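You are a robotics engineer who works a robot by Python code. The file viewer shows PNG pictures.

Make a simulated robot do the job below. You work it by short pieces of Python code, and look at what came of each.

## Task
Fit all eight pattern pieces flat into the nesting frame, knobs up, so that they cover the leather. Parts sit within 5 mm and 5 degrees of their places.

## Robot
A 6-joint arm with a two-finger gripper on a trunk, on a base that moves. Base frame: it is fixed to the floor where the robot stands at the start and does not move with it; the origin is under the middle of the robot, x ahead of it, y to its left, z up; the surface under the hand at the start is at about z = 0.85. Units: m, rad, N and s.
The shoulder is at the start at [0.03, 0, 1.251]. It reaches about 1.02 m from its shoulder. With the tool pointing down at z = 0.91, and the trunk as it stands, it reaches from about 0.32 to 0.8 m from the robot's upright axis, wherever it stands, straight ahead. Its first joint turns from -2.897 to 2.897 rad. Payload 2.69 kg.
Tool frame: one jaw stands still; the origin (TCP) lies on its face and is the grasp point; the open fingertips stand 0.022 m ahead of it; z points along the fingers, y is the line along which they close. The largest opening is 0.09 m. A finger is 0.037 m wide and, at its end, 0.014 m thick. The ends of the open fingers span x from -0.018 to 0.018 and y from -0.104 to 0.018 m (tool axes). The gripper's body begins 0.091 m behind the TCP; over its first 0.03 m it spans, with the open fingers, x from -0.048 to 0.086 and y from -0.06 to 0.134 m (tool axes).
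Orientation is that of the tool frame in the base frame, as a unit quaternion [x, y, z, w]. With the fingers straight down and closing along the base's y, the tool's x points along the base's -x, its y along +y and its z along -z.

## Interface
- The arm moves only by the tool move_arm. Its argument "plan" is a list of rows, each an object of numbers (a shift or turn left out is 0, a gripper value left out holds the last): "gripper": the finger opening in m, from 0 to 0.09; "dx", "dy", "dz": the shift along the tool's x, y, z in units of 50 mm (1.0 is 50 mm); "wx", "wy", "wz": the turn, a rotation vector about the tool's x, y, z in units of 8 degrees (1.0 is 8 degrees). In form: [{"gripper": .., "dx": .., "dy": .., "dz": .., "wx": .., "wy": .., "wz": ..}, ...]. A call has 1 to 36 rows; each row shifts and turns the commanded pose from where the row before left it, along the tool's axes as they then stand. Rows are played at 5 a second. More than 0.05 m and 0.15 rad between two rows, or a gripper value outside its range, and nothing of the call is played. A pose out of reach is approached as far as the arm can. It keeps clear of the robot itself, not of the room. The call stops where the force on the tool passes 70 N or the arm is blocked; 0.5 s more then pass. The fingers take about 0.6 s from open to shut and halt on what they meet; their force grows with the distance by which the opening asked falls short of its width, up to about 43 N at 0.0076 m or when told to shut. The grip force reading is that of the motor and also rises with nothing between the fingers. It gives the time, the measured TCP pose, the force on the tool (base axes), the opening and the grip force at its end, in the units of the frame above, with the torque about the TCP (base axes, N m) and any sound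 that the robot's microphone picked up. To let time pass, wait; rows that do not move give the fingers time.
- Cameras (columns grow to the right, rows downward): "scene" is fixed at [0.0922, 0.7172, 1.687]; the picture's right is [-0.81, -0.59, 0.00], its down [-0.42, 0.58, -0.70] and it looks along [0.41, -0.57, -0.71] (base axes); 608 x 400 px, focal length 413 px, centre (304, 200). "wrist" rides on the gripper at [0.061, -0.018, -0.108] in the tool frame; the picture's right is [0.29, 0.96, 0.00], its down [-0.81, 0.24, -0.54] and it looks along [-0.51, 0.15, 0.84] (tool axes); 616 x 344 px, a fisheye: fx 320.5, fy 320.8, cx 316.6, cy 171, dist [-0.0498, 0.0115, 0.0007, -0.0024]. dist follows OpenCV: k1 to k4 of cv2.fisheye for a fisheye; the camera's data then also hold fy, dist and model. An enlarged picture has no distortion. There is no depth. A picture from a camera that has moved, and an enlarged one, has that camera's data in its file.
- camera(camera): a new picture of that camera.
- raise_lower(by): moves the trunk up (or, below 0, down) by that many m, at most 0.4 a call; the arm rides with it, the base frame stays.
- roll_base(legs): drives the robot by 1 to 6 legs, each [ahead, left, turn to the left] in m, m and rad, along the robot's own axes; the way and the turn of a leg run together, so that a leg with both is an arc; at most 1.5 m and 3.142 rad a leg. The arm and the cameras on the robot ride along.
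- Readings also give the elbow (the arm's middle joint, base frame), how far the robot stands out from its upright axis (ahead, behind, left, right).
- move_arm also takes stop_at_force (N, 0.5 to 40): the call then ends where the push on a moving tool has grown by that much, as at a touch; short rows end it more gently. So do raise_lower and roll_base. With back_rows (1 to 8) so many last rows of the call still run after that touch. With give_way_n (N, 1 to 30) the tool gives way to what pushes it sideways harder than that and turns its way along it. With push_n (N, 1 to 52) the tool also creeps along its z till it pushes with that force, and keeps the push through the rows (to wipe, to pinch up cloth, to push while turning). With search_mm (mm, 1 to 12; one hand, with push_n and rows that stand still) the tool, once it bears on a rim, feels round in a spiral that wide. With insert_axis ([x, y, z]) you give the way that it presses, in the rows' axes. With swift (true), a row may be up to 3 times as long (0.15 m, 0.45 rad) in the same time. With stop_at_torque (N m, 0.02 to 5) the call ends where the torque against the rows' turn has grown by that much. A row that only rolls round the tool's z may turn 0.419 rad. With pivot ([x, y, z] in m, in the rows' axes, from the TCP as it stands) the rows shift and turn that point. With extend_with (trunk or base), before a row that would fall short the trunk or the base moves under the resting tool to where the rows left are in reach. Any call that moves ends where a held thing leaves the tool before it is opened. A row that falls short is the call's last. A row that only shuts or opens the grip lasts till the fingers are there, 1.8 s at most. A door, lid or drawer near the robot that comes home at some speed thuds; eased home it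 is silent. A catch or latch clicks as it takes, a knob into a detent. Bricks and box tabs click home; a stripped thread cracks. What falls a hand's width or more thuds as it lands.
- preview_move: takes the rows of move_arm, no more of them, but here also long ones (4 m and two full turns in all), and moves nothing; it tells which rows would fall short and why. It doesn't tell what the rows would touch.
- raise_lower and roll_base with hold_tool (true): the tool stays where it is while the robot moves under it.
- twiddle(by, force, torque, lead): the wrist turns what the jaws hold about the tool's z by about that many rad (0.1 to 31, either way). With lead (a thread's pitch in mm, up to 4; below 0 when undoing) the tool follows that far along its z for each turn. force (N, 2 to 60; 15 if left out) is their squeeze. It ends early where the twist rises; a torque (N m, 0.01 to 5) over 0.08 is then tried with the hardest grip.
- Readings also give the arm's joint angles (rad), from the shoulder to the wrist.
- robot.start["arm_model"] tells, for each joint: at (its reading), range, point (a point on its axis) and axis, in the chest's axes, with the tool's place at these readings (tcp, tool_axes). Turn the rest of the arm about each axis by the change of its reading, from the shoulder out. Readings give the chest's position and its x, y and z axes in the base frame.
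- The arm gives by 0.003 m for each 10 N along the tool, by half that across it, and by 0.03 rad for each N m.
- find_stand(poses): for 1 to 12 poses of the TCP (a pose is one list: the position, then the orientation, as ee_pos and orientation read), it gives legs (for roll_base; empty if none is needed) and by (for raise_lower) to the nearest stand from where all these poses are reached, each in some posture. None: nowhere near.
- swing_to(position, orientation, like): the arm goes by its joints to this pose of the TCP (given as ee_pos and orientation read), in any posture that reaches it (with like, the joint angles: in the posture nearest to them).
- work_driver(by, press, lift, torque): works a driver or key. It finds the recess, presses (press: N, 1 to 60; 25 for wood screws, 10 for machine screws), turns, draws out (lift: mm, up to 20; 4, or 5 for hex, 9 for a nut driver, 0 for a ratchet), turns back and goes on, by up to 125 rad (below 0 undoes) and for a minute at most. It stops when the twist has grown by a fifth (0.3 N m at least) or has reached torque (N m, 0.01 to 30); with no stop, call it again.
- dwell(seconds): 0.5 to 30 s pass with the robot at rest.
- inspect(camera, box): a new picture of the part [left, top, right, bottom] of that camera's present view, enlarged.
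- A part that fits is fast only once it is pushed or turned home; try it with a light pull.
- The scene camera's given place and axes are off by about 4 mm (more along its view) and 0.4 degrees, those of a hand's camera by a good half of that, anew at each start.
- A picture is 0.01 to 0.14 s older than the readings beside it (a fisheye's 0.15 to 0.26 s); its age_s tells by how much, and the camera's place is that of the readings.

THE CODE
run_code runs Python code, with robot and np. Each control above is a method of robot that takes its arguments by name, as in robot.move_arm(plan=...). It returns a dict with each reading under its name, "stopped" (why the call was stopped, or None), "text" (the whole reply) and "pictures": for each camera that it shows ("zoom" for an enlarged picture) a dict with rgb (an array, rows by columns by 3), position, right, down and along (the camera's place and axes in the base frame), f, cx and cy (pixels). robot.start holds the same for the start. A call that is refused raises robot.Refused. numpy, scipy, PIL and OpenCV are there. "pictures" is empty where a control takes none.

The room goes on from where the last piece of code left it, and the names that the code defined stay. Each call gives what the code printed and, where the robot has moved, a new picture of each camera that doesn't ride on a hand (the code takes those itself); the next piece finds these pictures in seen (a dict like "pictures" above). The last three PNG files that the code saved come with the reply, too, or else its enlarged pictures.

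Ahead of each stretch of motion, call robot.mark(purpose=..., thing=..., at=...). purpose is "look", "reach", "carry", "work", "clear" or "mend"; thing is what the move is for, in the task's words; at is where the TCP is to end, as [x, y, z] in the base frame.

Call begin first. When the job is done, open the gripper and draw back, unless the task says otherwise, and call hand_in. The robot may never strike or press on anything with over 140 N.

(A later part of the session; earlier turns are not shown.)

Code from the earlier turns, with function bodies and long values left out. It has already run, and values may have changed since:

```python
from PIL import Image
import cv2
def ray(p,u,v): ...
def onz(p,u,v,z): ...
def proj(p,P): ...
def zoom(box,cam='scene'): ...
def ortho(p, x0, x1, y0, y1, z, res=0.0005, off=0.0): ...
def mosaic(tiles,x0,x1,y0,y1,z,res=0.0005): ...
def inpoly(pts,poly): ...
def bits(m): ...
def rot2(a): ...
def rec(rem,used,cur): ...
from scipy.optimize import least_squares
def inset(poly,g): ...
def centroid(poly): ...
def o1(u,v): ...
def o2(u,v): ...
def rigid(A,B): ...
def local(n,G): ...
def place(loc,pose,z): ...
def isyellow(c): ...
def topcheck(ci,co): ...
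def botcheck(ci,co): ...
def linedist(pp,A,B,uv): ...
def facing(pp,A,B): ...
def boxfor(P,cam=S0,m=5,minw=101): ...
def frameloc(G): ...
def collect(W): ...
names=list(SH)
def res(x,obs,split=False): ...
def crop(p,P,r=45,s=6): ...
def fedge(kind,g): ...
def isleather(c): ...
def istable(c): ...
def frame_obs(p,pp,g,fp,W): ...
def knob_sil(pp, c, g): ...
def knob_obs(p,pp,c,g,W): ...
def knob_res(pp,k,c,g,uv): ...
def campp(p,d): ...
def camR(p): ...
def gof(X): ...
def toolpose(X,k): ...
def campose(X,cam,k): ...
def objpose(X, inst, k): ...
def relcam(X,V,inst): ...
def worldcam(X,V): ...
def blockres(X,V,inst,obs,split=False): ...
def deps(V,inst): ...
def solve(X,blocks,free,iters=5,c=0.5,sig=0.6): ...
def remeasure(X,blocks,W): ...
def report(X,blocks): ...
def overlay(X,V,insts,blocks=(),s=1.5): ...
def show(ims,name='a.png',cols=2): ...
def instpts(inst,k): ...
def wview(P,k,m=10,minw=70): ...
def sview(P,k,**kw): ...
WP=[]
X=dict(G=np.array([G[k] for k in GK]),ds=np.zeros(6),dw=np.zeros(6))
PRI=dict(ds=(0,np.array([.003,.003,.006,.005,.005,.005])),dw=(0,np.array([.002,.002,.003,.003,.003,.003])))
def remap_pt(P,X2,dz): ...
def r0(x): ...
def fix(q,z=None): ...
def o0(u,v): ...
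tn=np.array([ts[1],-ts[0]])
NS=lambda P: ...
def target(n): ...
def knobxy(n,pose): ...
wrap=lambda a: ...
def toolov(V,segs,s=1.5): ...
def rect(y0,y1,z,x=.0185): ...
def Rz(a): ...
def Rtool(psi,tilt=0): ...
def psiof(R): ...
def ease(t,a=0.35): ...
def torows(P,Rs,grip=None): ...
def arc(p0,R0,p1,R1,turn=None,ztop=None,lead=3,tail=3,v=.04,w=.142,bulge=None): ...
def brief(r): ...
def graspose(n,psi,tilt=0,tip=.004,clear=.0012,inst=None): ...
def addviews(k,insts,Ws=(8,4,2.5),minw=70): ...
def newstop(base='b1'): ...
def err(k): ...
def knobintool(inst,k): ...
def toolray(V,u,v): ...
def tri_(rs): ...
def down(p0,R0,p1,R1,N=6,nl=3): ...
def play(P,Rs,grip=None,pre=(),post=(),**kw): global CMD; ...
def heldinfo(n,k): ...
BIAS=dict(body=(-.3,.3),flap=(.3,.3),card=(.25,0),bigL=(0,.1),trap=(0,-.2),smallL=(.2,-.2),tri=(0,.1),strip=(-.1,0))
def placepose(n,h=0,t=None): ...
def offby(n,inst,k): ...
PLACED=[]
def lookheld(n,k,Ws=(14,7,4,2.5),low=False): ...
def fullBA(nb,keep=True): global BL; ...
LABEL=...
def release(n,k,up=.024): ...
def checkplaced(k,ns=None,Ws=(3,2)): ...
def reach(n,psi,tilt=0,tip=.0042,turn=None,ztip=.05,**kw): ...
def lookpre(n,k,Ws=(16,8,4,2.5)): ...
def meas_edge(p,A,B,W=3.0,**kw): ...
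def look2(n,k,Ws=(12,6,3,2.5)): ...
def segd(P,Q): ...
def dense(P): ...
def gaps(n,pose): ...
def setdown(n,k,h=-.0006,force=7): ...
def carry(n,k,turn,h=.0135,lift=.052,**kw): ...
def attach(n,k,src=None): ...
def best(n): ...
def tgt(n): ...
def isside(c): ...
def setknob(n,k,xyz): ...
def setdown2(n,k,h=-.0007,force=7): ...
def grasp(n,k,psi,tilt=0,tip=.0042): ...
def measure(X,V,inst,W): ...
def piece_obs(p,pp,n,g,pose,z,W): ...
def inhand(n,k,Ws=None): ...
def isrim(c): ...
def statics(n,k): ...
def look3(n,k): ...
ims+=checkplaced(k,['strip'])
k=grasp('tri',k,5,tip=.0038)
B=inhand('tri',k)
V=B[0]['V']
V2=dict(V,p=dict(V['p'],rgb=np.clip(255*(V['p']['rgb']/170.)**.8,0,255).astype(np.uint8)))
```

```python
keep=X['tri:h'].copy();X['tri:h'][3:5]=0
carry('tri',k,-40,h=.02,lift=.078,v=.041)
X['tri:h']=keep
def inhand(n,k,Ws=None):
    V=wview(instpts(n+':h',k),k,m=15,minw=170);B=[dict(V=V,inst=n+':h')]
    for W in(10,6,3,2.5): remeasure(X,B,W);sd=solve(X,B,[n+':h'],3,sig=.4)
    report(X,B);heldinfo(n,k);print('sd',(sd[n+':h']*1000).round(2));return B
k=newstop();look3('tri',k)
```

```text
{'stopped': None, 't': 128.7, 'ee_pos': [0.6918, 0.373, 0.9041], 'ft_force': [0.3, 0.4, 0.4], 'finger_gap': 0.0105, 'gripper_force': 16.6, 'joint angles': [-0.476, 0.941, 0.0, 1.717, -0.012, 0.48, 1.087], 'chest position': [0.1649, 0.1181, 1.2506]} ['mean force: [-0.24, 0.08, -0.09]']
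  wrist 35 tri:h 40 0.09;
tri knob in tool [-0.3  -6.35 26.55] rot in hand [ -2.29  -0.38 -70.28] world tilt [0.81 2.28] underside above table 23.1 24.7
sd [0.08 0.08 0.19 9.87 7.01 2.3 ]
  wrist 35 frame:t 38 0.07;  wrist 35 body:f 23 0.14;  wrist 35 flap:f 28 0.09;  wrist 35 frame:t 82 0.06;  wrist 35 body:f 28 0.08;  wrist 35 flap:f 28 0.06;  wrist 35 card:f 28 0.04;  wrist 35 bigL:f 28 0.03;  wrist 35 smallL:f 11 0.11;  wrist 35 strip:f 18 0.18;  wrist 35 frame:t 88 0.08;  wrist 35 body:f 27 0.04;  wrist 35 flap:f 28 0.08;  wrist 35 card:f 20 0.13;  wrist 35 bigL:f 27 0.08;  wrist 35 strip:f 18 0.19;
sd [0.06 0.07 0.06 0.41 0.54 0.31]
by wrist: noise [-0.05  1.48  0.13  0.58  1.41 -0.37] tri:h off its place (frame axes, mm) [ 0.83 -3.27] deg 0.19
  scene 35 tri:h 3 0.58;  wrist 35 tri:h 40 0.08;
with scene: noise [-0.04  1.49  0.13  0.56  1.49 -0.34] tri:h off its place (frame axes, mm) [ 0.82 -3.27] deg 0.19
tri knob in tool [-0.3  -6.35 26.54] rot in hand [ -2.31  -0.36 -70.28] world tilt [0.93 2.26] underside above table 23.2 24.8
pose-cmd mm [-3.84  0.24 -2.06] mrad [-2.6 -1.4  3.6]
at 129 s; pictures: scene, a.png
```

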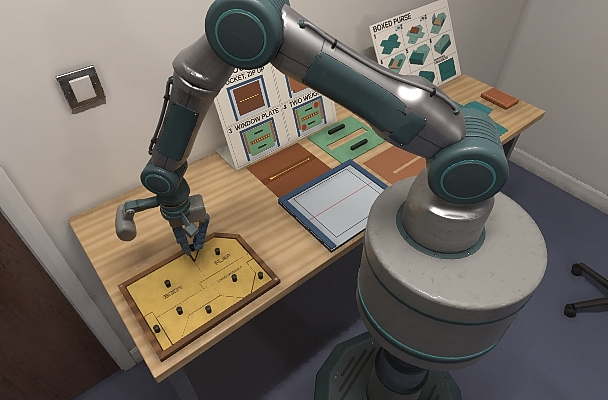

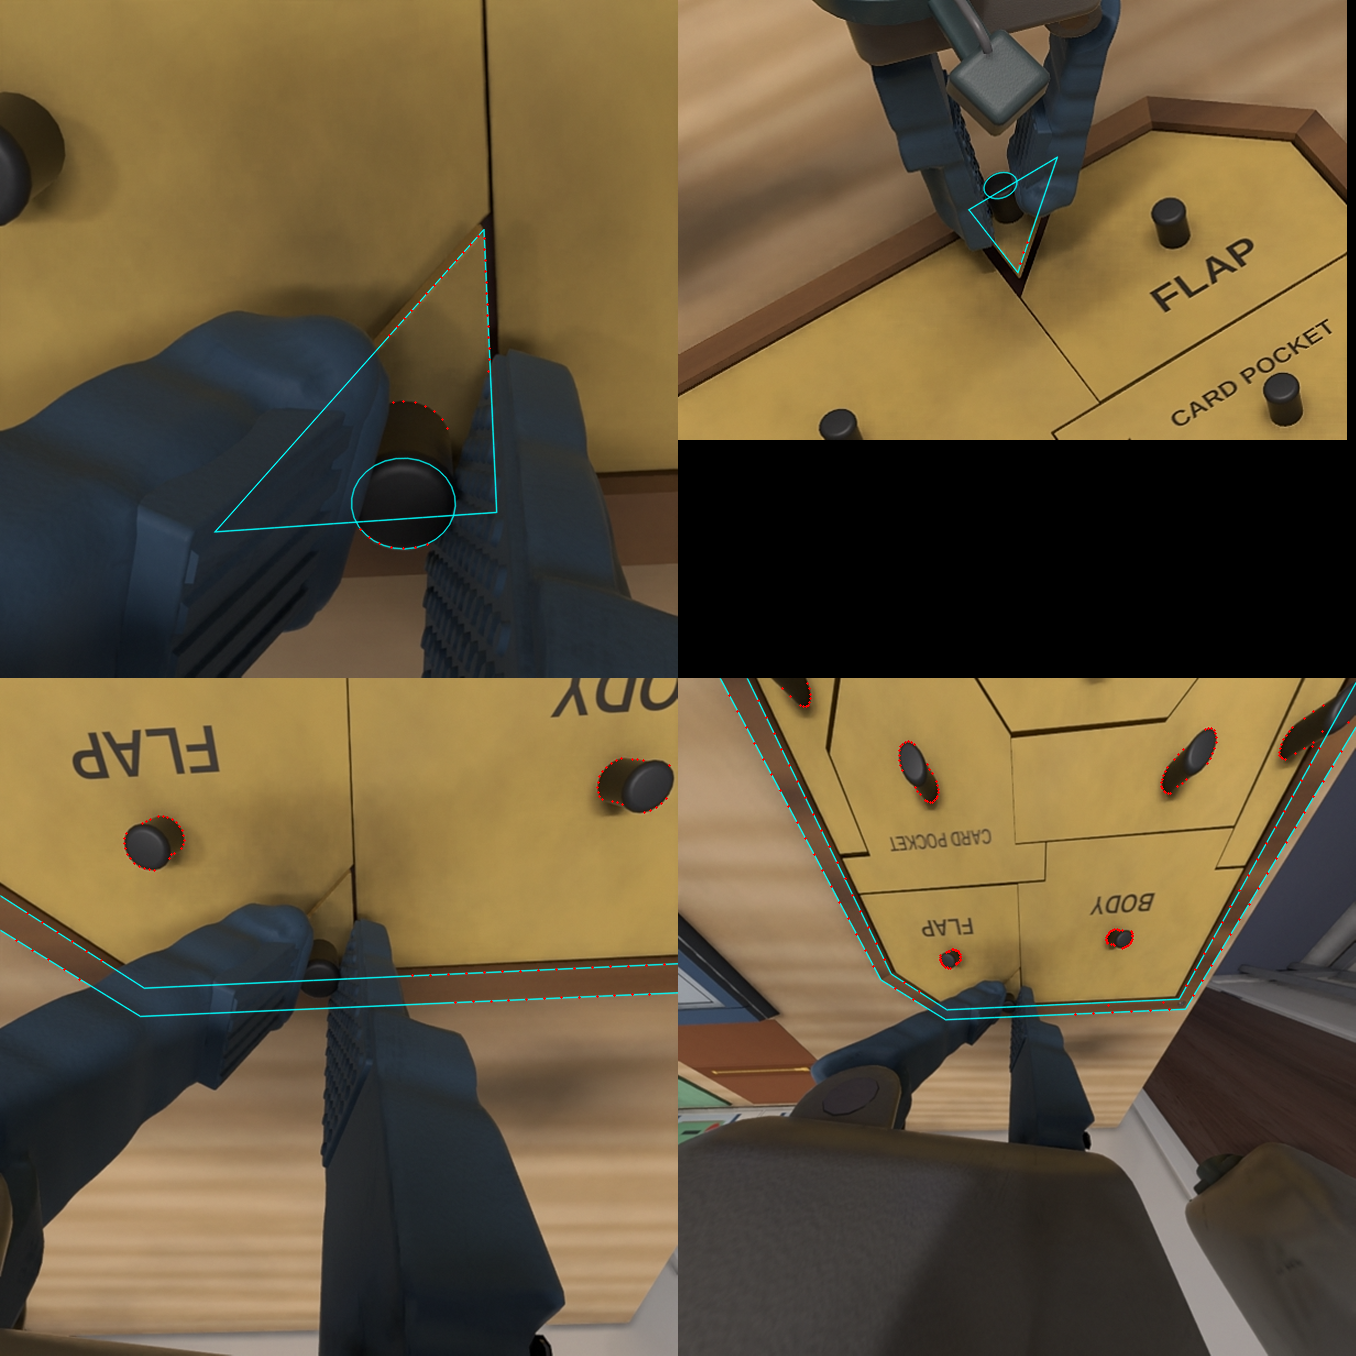

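```python
BIAS['tri']=(-.1,.75,0.);print(gaps('tri',tgt('tri')))
n='tri';g=gof(X);p0,R0=toolpose(X,k);op,oR=objpose(X,n+':h',k);t=tgt(n);d=wrap(t[2]-np.arctan2(oR[1,0],oR[0,0]))
p1=np.r_[t[:2],g['zt']+g['lz']+.009]+Rz(d)@(p0-op)
robot.mark(purpose='carry',thing=LABEL[n],at=(p1-[0,0,.009]).tolist())
play(*down(p0,R0,p1,Rz(d)@R0,N=3,nl=2),post=[{},{}])
PRI['tri:h']=(X['tri:h'].copy(),np.array([.0005,.0005,.0005,.02,.02,.02]))
k=newstop();look3('tri',k)
```

```text
{'frame': 0.48, 'body': 0.92, 'flap': 0.76}
{'stopped': None, 't': 130.0, 'ee_pos': [0.6972, 0.3727, 0.8937], 'ft_force': [0.4, 0.0, 1.0], 'finger_gap': 0.0105, 'gripper_force': 17.2, 'joint angles': [-0.473, 0.965, 0.0, 1.696, -0.012, 0.478, 1.084], 'chest position': [0.165, 0.1181, 1.2506]} ['mean force: [-0.21, 0.13, -0.05]']
  wrist 36 tri:h 41 0.08;
tri knob in tool [-0.29 -6.38 26.51] rot in hand [ -2.49  -0.43 -70.38] world tilt [0.87 2.46] underside above table 14.4 16.1
sd [0.08 0.07 0.18 8.9  6.75 2.21]
  wrist 36 frame:t 36 0.08;  wrist 36 body:f 19 0.23;  wrist 36 flap:f 26 0.1;  wrist 36 frame:t 78 0.06;  wrist 36 body:f 28 0.06;  wrist 36 flap:f 28 0.08;  wrist 36 card:f 28 0.04;  wrist 36 bigL:f 28 0.05;  wrist 36 strip:f 14 0.3;  wrist 36 frame:t 88 0.08;  wrist 36 body:f 28 0.07;  wrist 36 flap:f 27 0.06;  wrist 36 card:f 15 0.11;  wrist 36 bigL:f 27 0.07;  wrist 36 strip:f 14 0.25;
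sd [0.05 0.06 0.06 0.4  0.53 0.33]
by wrist: noise [-0.44  0.05  0.51  0.47  1.1  -1.82] tri:h off its place (frame axes, mm) [0.34 1.08] deg 0.09
  scene 36 tri:h 4 0.49;  wrist 36 tri:h 41 0.08;
with scene: noise [-0.43  0.06  0.51  0.44  1.16 -1.83] tri:h off its place (frame axes, mm) [0.33 1.07] deg 0.09
tri knob in tool [-0.28 -6.38 26.49] rot in hand [ -2.52  -0.4  -70.38] world tilt [0.98 2.45] underside above table 14.9 16.6
pose-cmd mm [ 0.2  -0.46  0.6 ] mrad [ 0.1 -0.4  3.3]
at 130 s; pictures: scene, a.png
```

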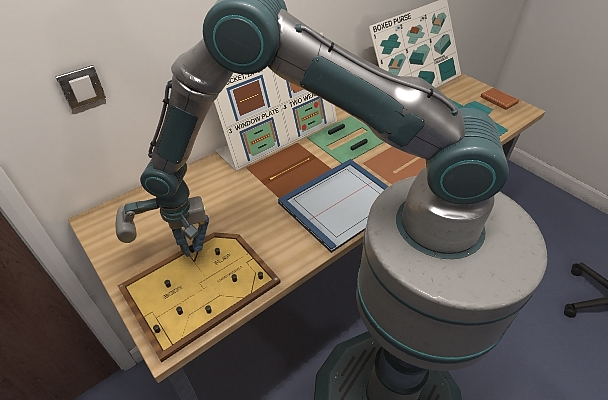

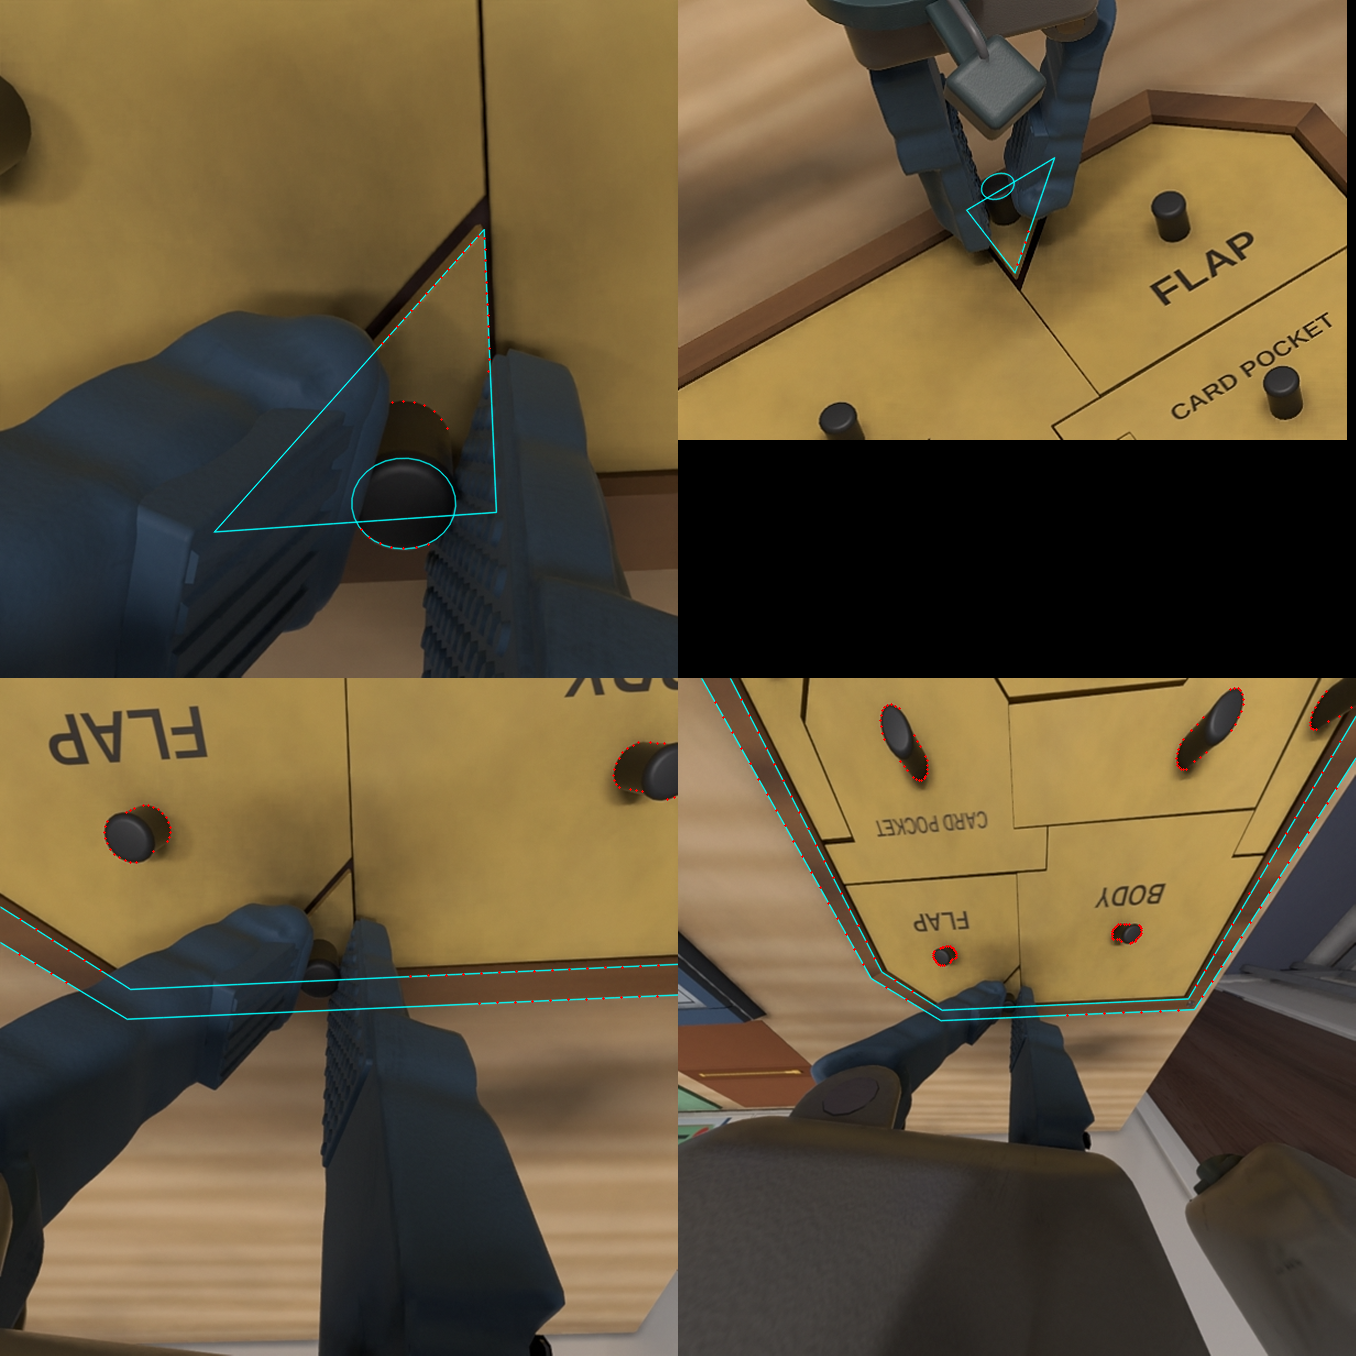

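```python
BIAS['tri']=(0.,.75,0.)
p0,R0=toolpose(X,k);op,oR=objpose(X,n+':h',k);t=tgt(n)
p1=np.r_[t[:2],g['zt']+g['lz']-.0004]+(p0-op)
robot.mark(purpose='carry',thing=LABEL[n],at=p1.tolist())
play(*down(p0,R0,p1,R0,N=4,nl=2),post=[{},{}],stop_at_force=6)
PRI['tri:h']=(X['tri:h'].copy(),np.array([.0005,.0005,.0005,.03,.03,.02]))
k=newstop();look3('tri',k)
```

```text
{'stopped': None, 't': 131.4, 'ee_pos': [0.6962, 0.372, 0.8874], 'ft_force': [-0.3, -0.4, 0.8], 'finger_gap': 0.0105, 'gripper_force': 16.8, 'joint angles': [-0.473, 0.983, 0.0, 1.688, -0.012, 0.468, 1.086], 'chest position': [0.1648, 0.118, 1.2507]} ['mean force: [-0.9, -0.44, 1.3]']
  wrist 37 tri:h 27 0.13;
tri knob in tool [-0.29 -6.21 26.76] rot in hand [ -2.3   -0.29 -70.07] world tilt [0.86 2.31] underside above table 5.4 7.1
sd [ 0.12  0.09  0.34 11.07  9.35  2.85]
  wrist 37 frame:t 33 0.08;  wrist 37 body:f 14 0.19;  wrist 37 flap:f 27 0.12;  wrist 37 frame:t 80 0.07;  wrist 37 body:f 28 0.1;  wrist 37 flap:f 27 0.07;  wrist 37 card:f 22 0.06;  wrist 37 bigL:f 21 0.13;  wrist 37 frame:t 79 0.08;  wrist 37 body:f 28 0.14;  wrist 37 flap:f 27 0.04;  wrist 37 card:f 10 0.08;  wrist 37 bigL:f 20 0.1;
sd [0.05 0.06 0.06 0.42 0.55 0.36]
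by wrist: noise [-0.92  0.3  -0.03  1.89  2.18  0.15] tri:h off its place (frame axes, mm) [-0.65  0.94] deg 0.37
  scene 37 tri:h 0 ;  wrist 37 tri:h 27 0.13;
with scene: noise [-0.91  0.29 -0.04  1.97  2.31  0.15] tri:h off its place (frame axes, mm) [-0.65  0.94] deg 0.37
tri knob in tool [-0.29 -6.21 26.76] rot in hand [ -2.3   -0.28 -70.07] world tilt [0.99 2.19] underside above table 5.4 7.0
pose-cmd mm [0.26 0.43 0.76] mrad [ 0.1  0.5 -0.5]
at 131 s; pictures: scene, a.png
```

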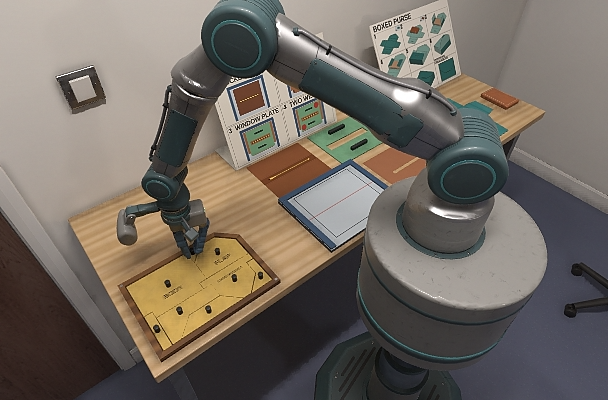

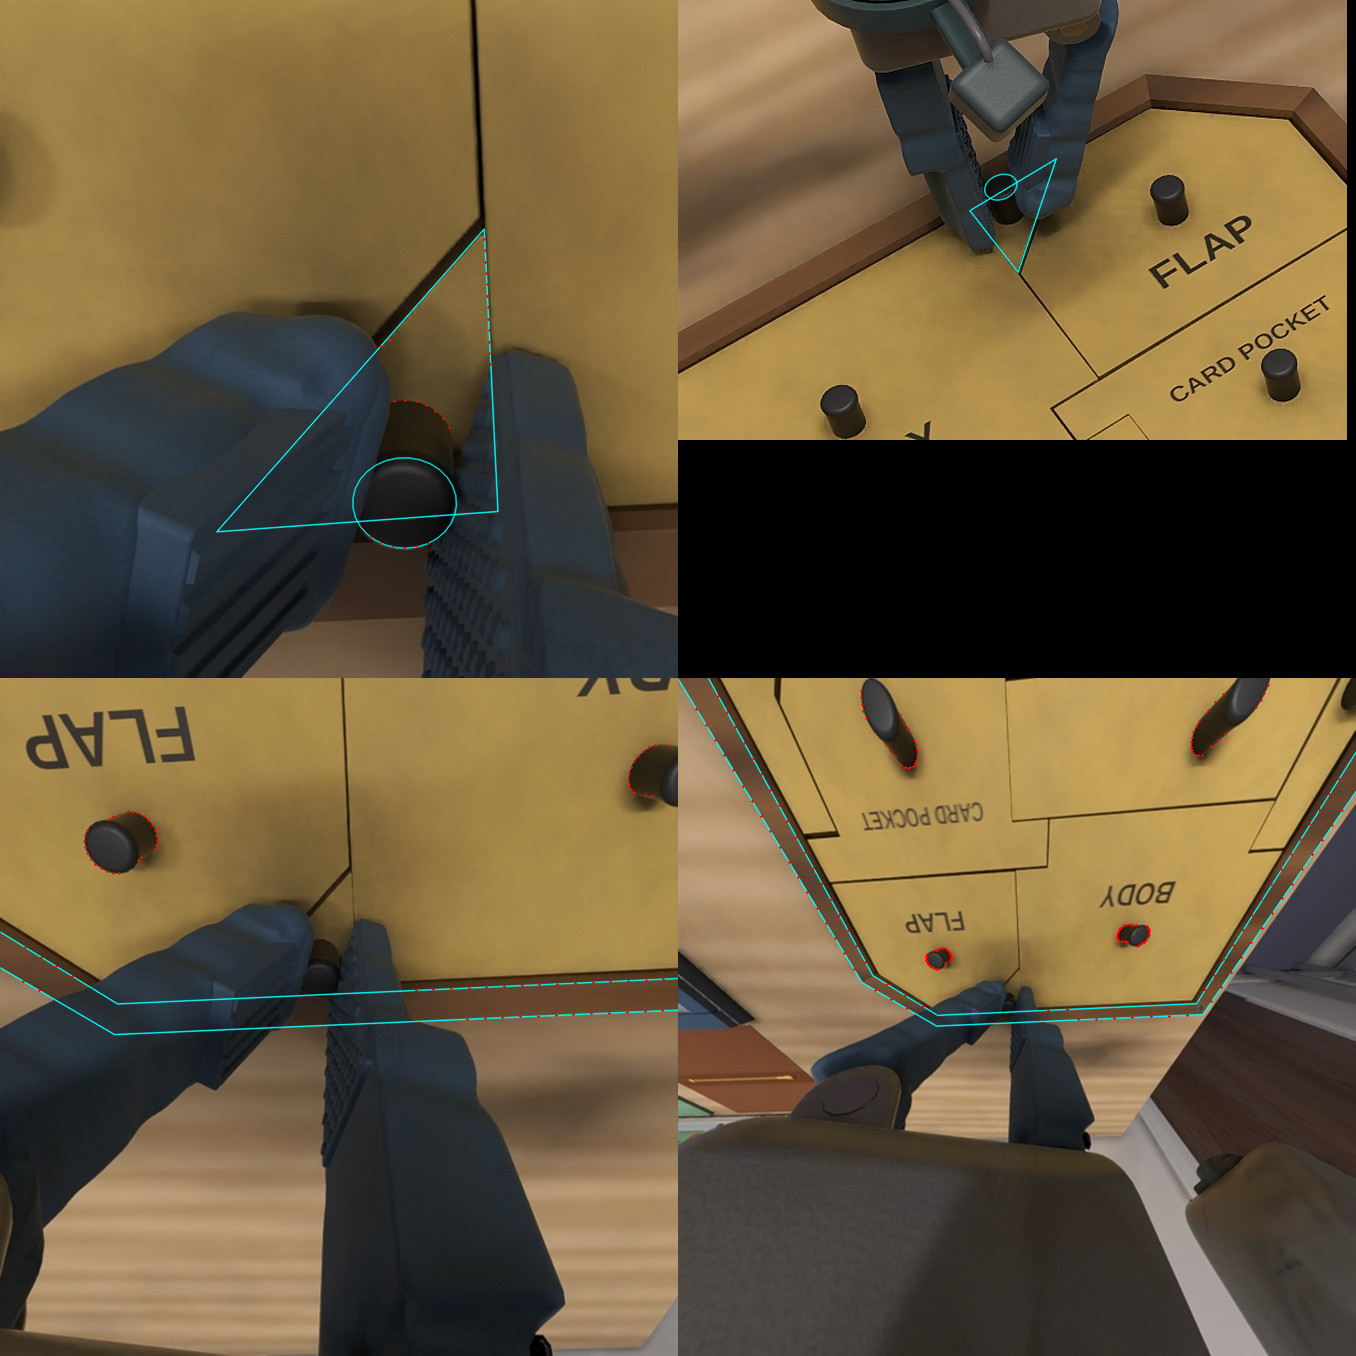

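```python
p0,R0=toolpose(X,k);op,oR=objpose(X,'tri:h',k);X['tri:f']=np.r_[op[:2],np.arctan2(oR[1,0],oR[0,0])];PLACED.append('tri')
y=R0[:,1]*[1,1,0];back=np.r_[-tn*.06,0]
P=[p0,p0+y*.0015]+[p0+y*.003+[0,0,z]+back*b for z,b in[(.006,0),(.024,0),(.055,.08),(.095,.3),(.135,.6),(.165,.85),(.178,.97),(.18,1)]]
robot.mark(purpose='clear',thing=LABEL['tri'],at=P[-1].tolist())
play(P,[R0]*len(P),grip=[None]*4+[.09]*5,pre=[dict(gripper=.024)],post=[{}])
k=newstop();nb,Vs=statics(None,k)
g=gof(X)
for n in names:
    c0=np.r_[knobxy(n,X[n+':f']),g['zt']+g['lz']+g['t']];pts=np.array([c0,c0+[0,0,.018]])
    vs=[v for v in(sview(pts,k),wview(pts,k,minw=90)) if v];c=c0.copy()
    for W in(6,3):
        ob=[(worldcam(X,v),o) for v in vs for o in knob_obs(v['p'],worldcam(X,v),c,g,W)]
        s=least_squares(lambda x:np.concatenate([knob_res(pp,o[0],x,g,o[2]) for pp,o in ob]),c,loss='cauchy',f_scale=.5,x_scale=1e-3);c=s.x
    print(n,'knob off place mm',(rot2(-X['frame:t'][2])@(c[:2]-knobxy(n,target(n)))*1000).round(1),'height over flat',round((c[2]-c0[2])*1000,1),len(s.fun),np.median(abs(s.fun)).round(2))
Vf=sview(instpts('frame:t',k),k);im,_=ortho(worldcam(X,Vf),.46,.78,.23,.61,g['zt']+g['lz']+g['t'],.0004,.5)
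Image.fromarray(im).save('a.png');show([Vs[1]['p']['rgb'],zoom([330,70,530,200])['rgb']],'b.png')
```

```text
{'stopped': None, 't': 134.3, 'ee_pos': [0.6393, 0.3905, 1.0648], 'ft_force': [-0.2, -0.1, -0.4], 'finger_gap': 0.0899, 'gripper_force': 0.0, 'joint angles': [-0.55, 0.576, 0.0, 1.876, -0.005, 0.684, 1.159], 'chest position': [0.1632, 0.117, 1.2502]} []
  wrist 38 frame:t 82 0.09;  wrist 38 body:f 22 0.15;  wrist 38 flap:f 22 0.04;  wrist 38 card:f 11 0.16;  wrist 38 bigL:f 15 0.03;  wrist 38 tri:f 25 0.57;  wrist 38 frame:t 31 0.09;  wrist 38 body:f 22 0.09;  wrist 38 flap:f 22 0.08;  wrist 38 card:f 11 0.03;  wrist 38 bigL:f 22 0.12;  wrist 38 trap:f 11 0.07;  wrist 38 smallL:f 22 0.03;  wrist 38 strip:f 27 0.17;  wrist 38 tri:f 28 0.24;  wrist 38 frame:t 75 0.07;  wrist 38 body:f 22 0.09;  wrist 38 flap:f 22 0.06;  wrist 38 card:f 11 0.07;  wrist 38 bigL:f 22 0.06;  wrist 38 trap:f 11 0.1;  wrist 38 smallL:f 22 0.03;  wrist 38 strip:f 25 0.14;  wrist 38 tri:f 26 0.28;
sd [0.29 0.29 0.1  1.11 1.24 0.5 ]
body knob off place mm [-0.  0.] height over flat 0.4 50 0.17
card knob off place mm [0.  0.2] height over flat 0.7 37 0.13
flap knob off place mm [-0.5  0.6] height over flat 0.7 50 0.14
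trap knob off place mm [-0.8 -4. ] height over flat 7.1 28 0.08
bigL knob off place mm [1.  0.4] height over flat -0.1 46 0.14
smallL knob off place mm [-0.9 -3.1] height over flat 4.5 28 0.07
tri knob off place mm [0.1 0.4] height over flat 0.4 50 0.17
strip knob off place mm [ 0.3 -0.5] height over flat 0.2 52 0.25
at 134 s; pictures: scene, a.png, b.png
```

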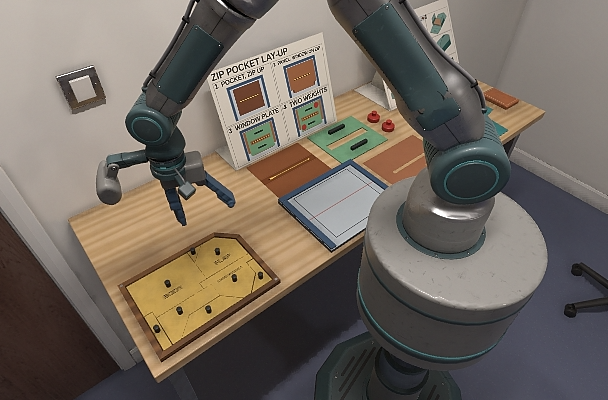

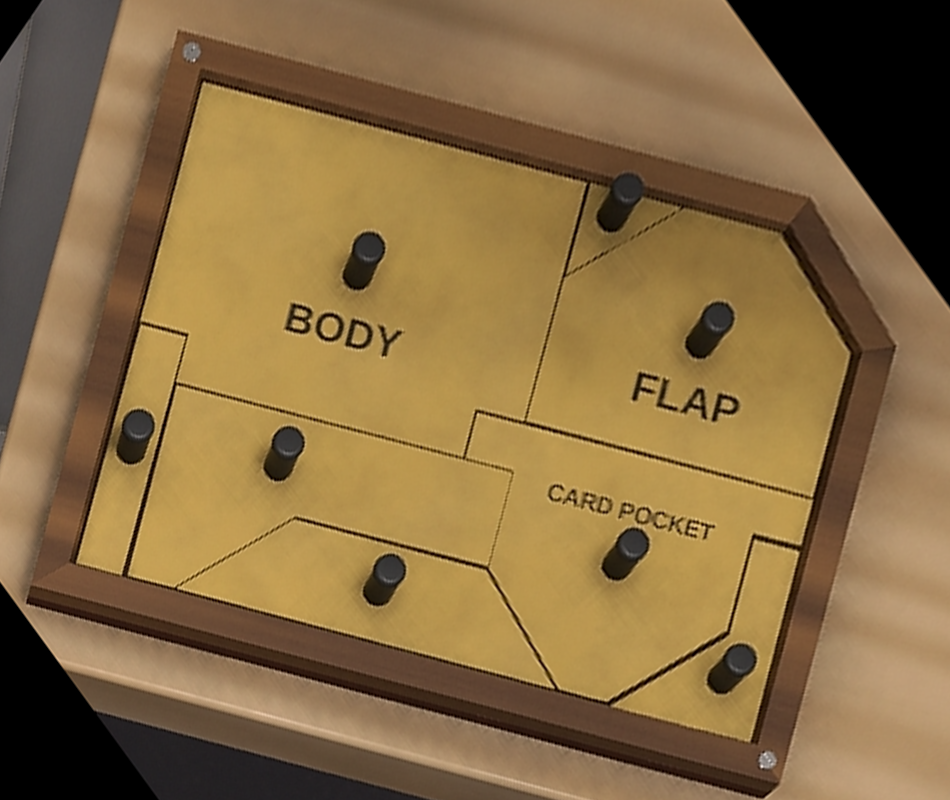

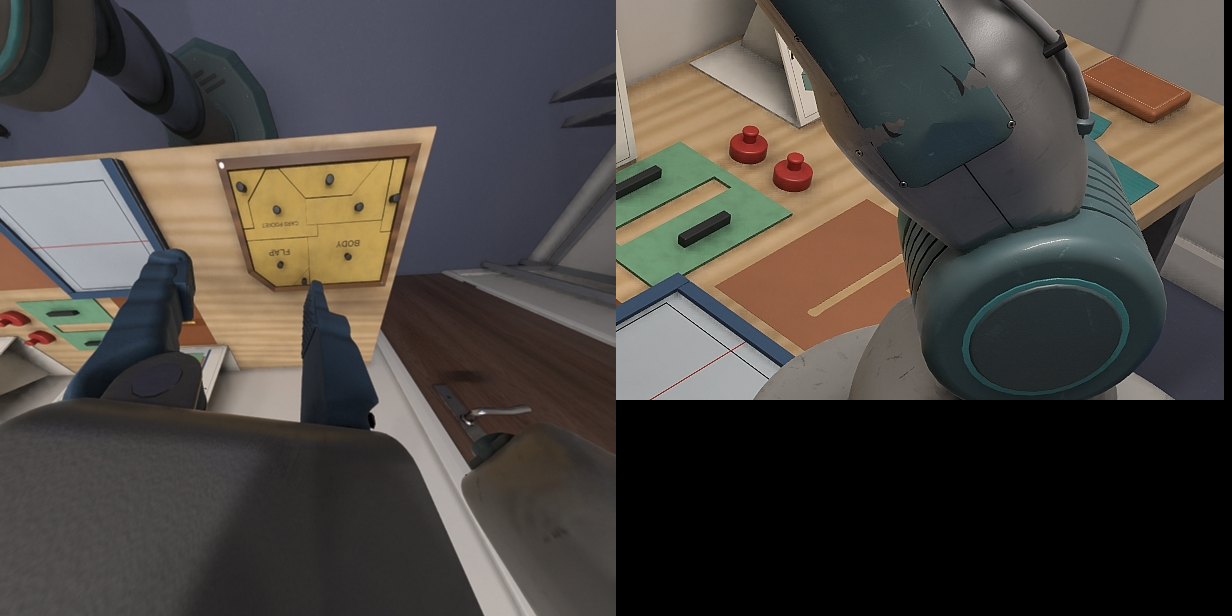

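```python
Vw=dict(cam='wrist',k=k,p=zoom([130,0,500,60],'wrist'))
for n in names:
    c0=np.r_[knobxy(n,X[n+':f']),g['zt']+g['lz']+g['t']];vs=[sview(np.array([c0]),k),Vw]+Vs;c=c0.copy()
    for W in(5,3):
        ob=[(worldcam(X,v),o) for v in vs for o in knob_obs(v['p'],worldcam(X,v),c,g,W)]
        s=least_squares(lambda x:np.concatenate([knob_res(pp,o[0],x,g,o[2]) for pp,o in ob]),c,loss='cauchy',f_scale=.5,x_scale=1e-3);c=s.x
    print(n,'knob off place mm',(rot2(-X['frame:t'][2])@(c[:2]-knobxy(n,target(n)))*1000).round(1),'height over flat',round((c[2]-c0[2])*1000,1),len(s.fun))
show([cv2.resize(Vw['p']['rgb'],None,fx=1.5,fy=1.5,interpolation=cv2.INTER_CUBIC)])
```

```text
body knob off place mm [-0.1  0.3] height over flat 0.2 116
card knob off place mm [0.1 0.6] height over flat 0.2 71
flap knob off place mm [-0.4  1. ] height over flat 0.2 116
trap knob off place mm [0.2 0.1] height over flat 0.4 61
bigL knob off place mm [1.  0.3] height over flat 0.1 108
smallL knob off place mm [ 0.5 -0.5] height over flat 0.1 94
tri knob off place mm [0.1 1. ] height over flat -0.1 136
strip knob off place mm [ 0.  -0.4] height over flat 0.2 102
at 134 s; pictures: a.png
```

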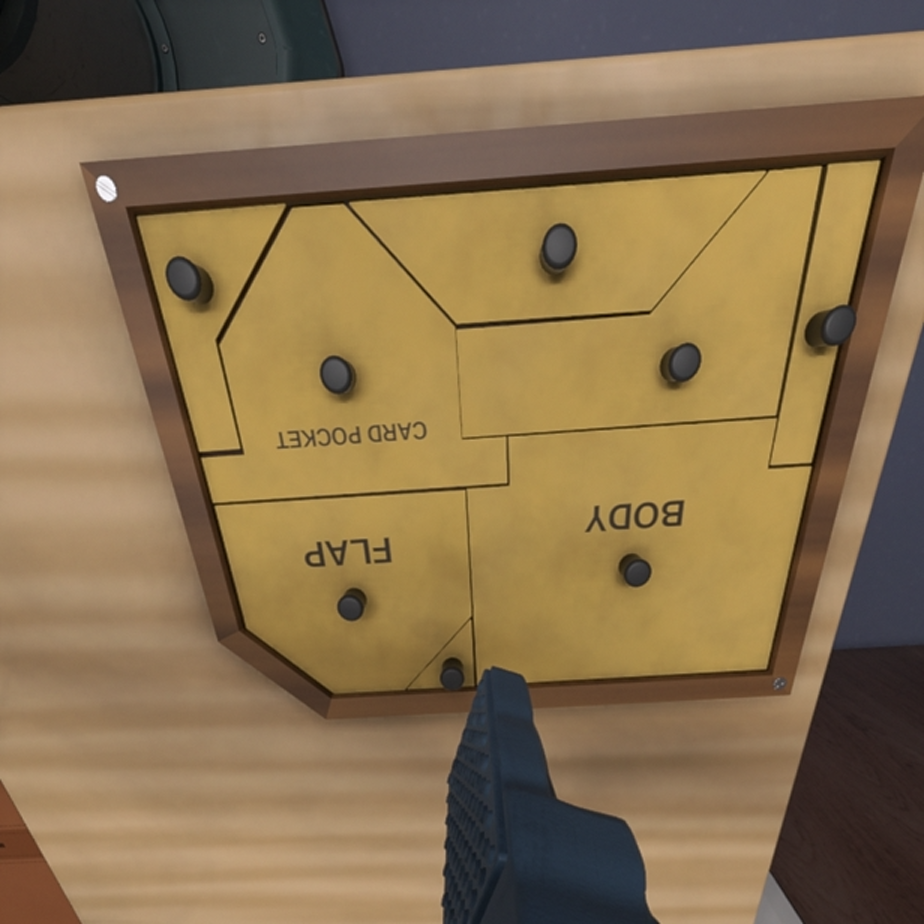

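Request:
hand_in()

```text
Handed in.
```

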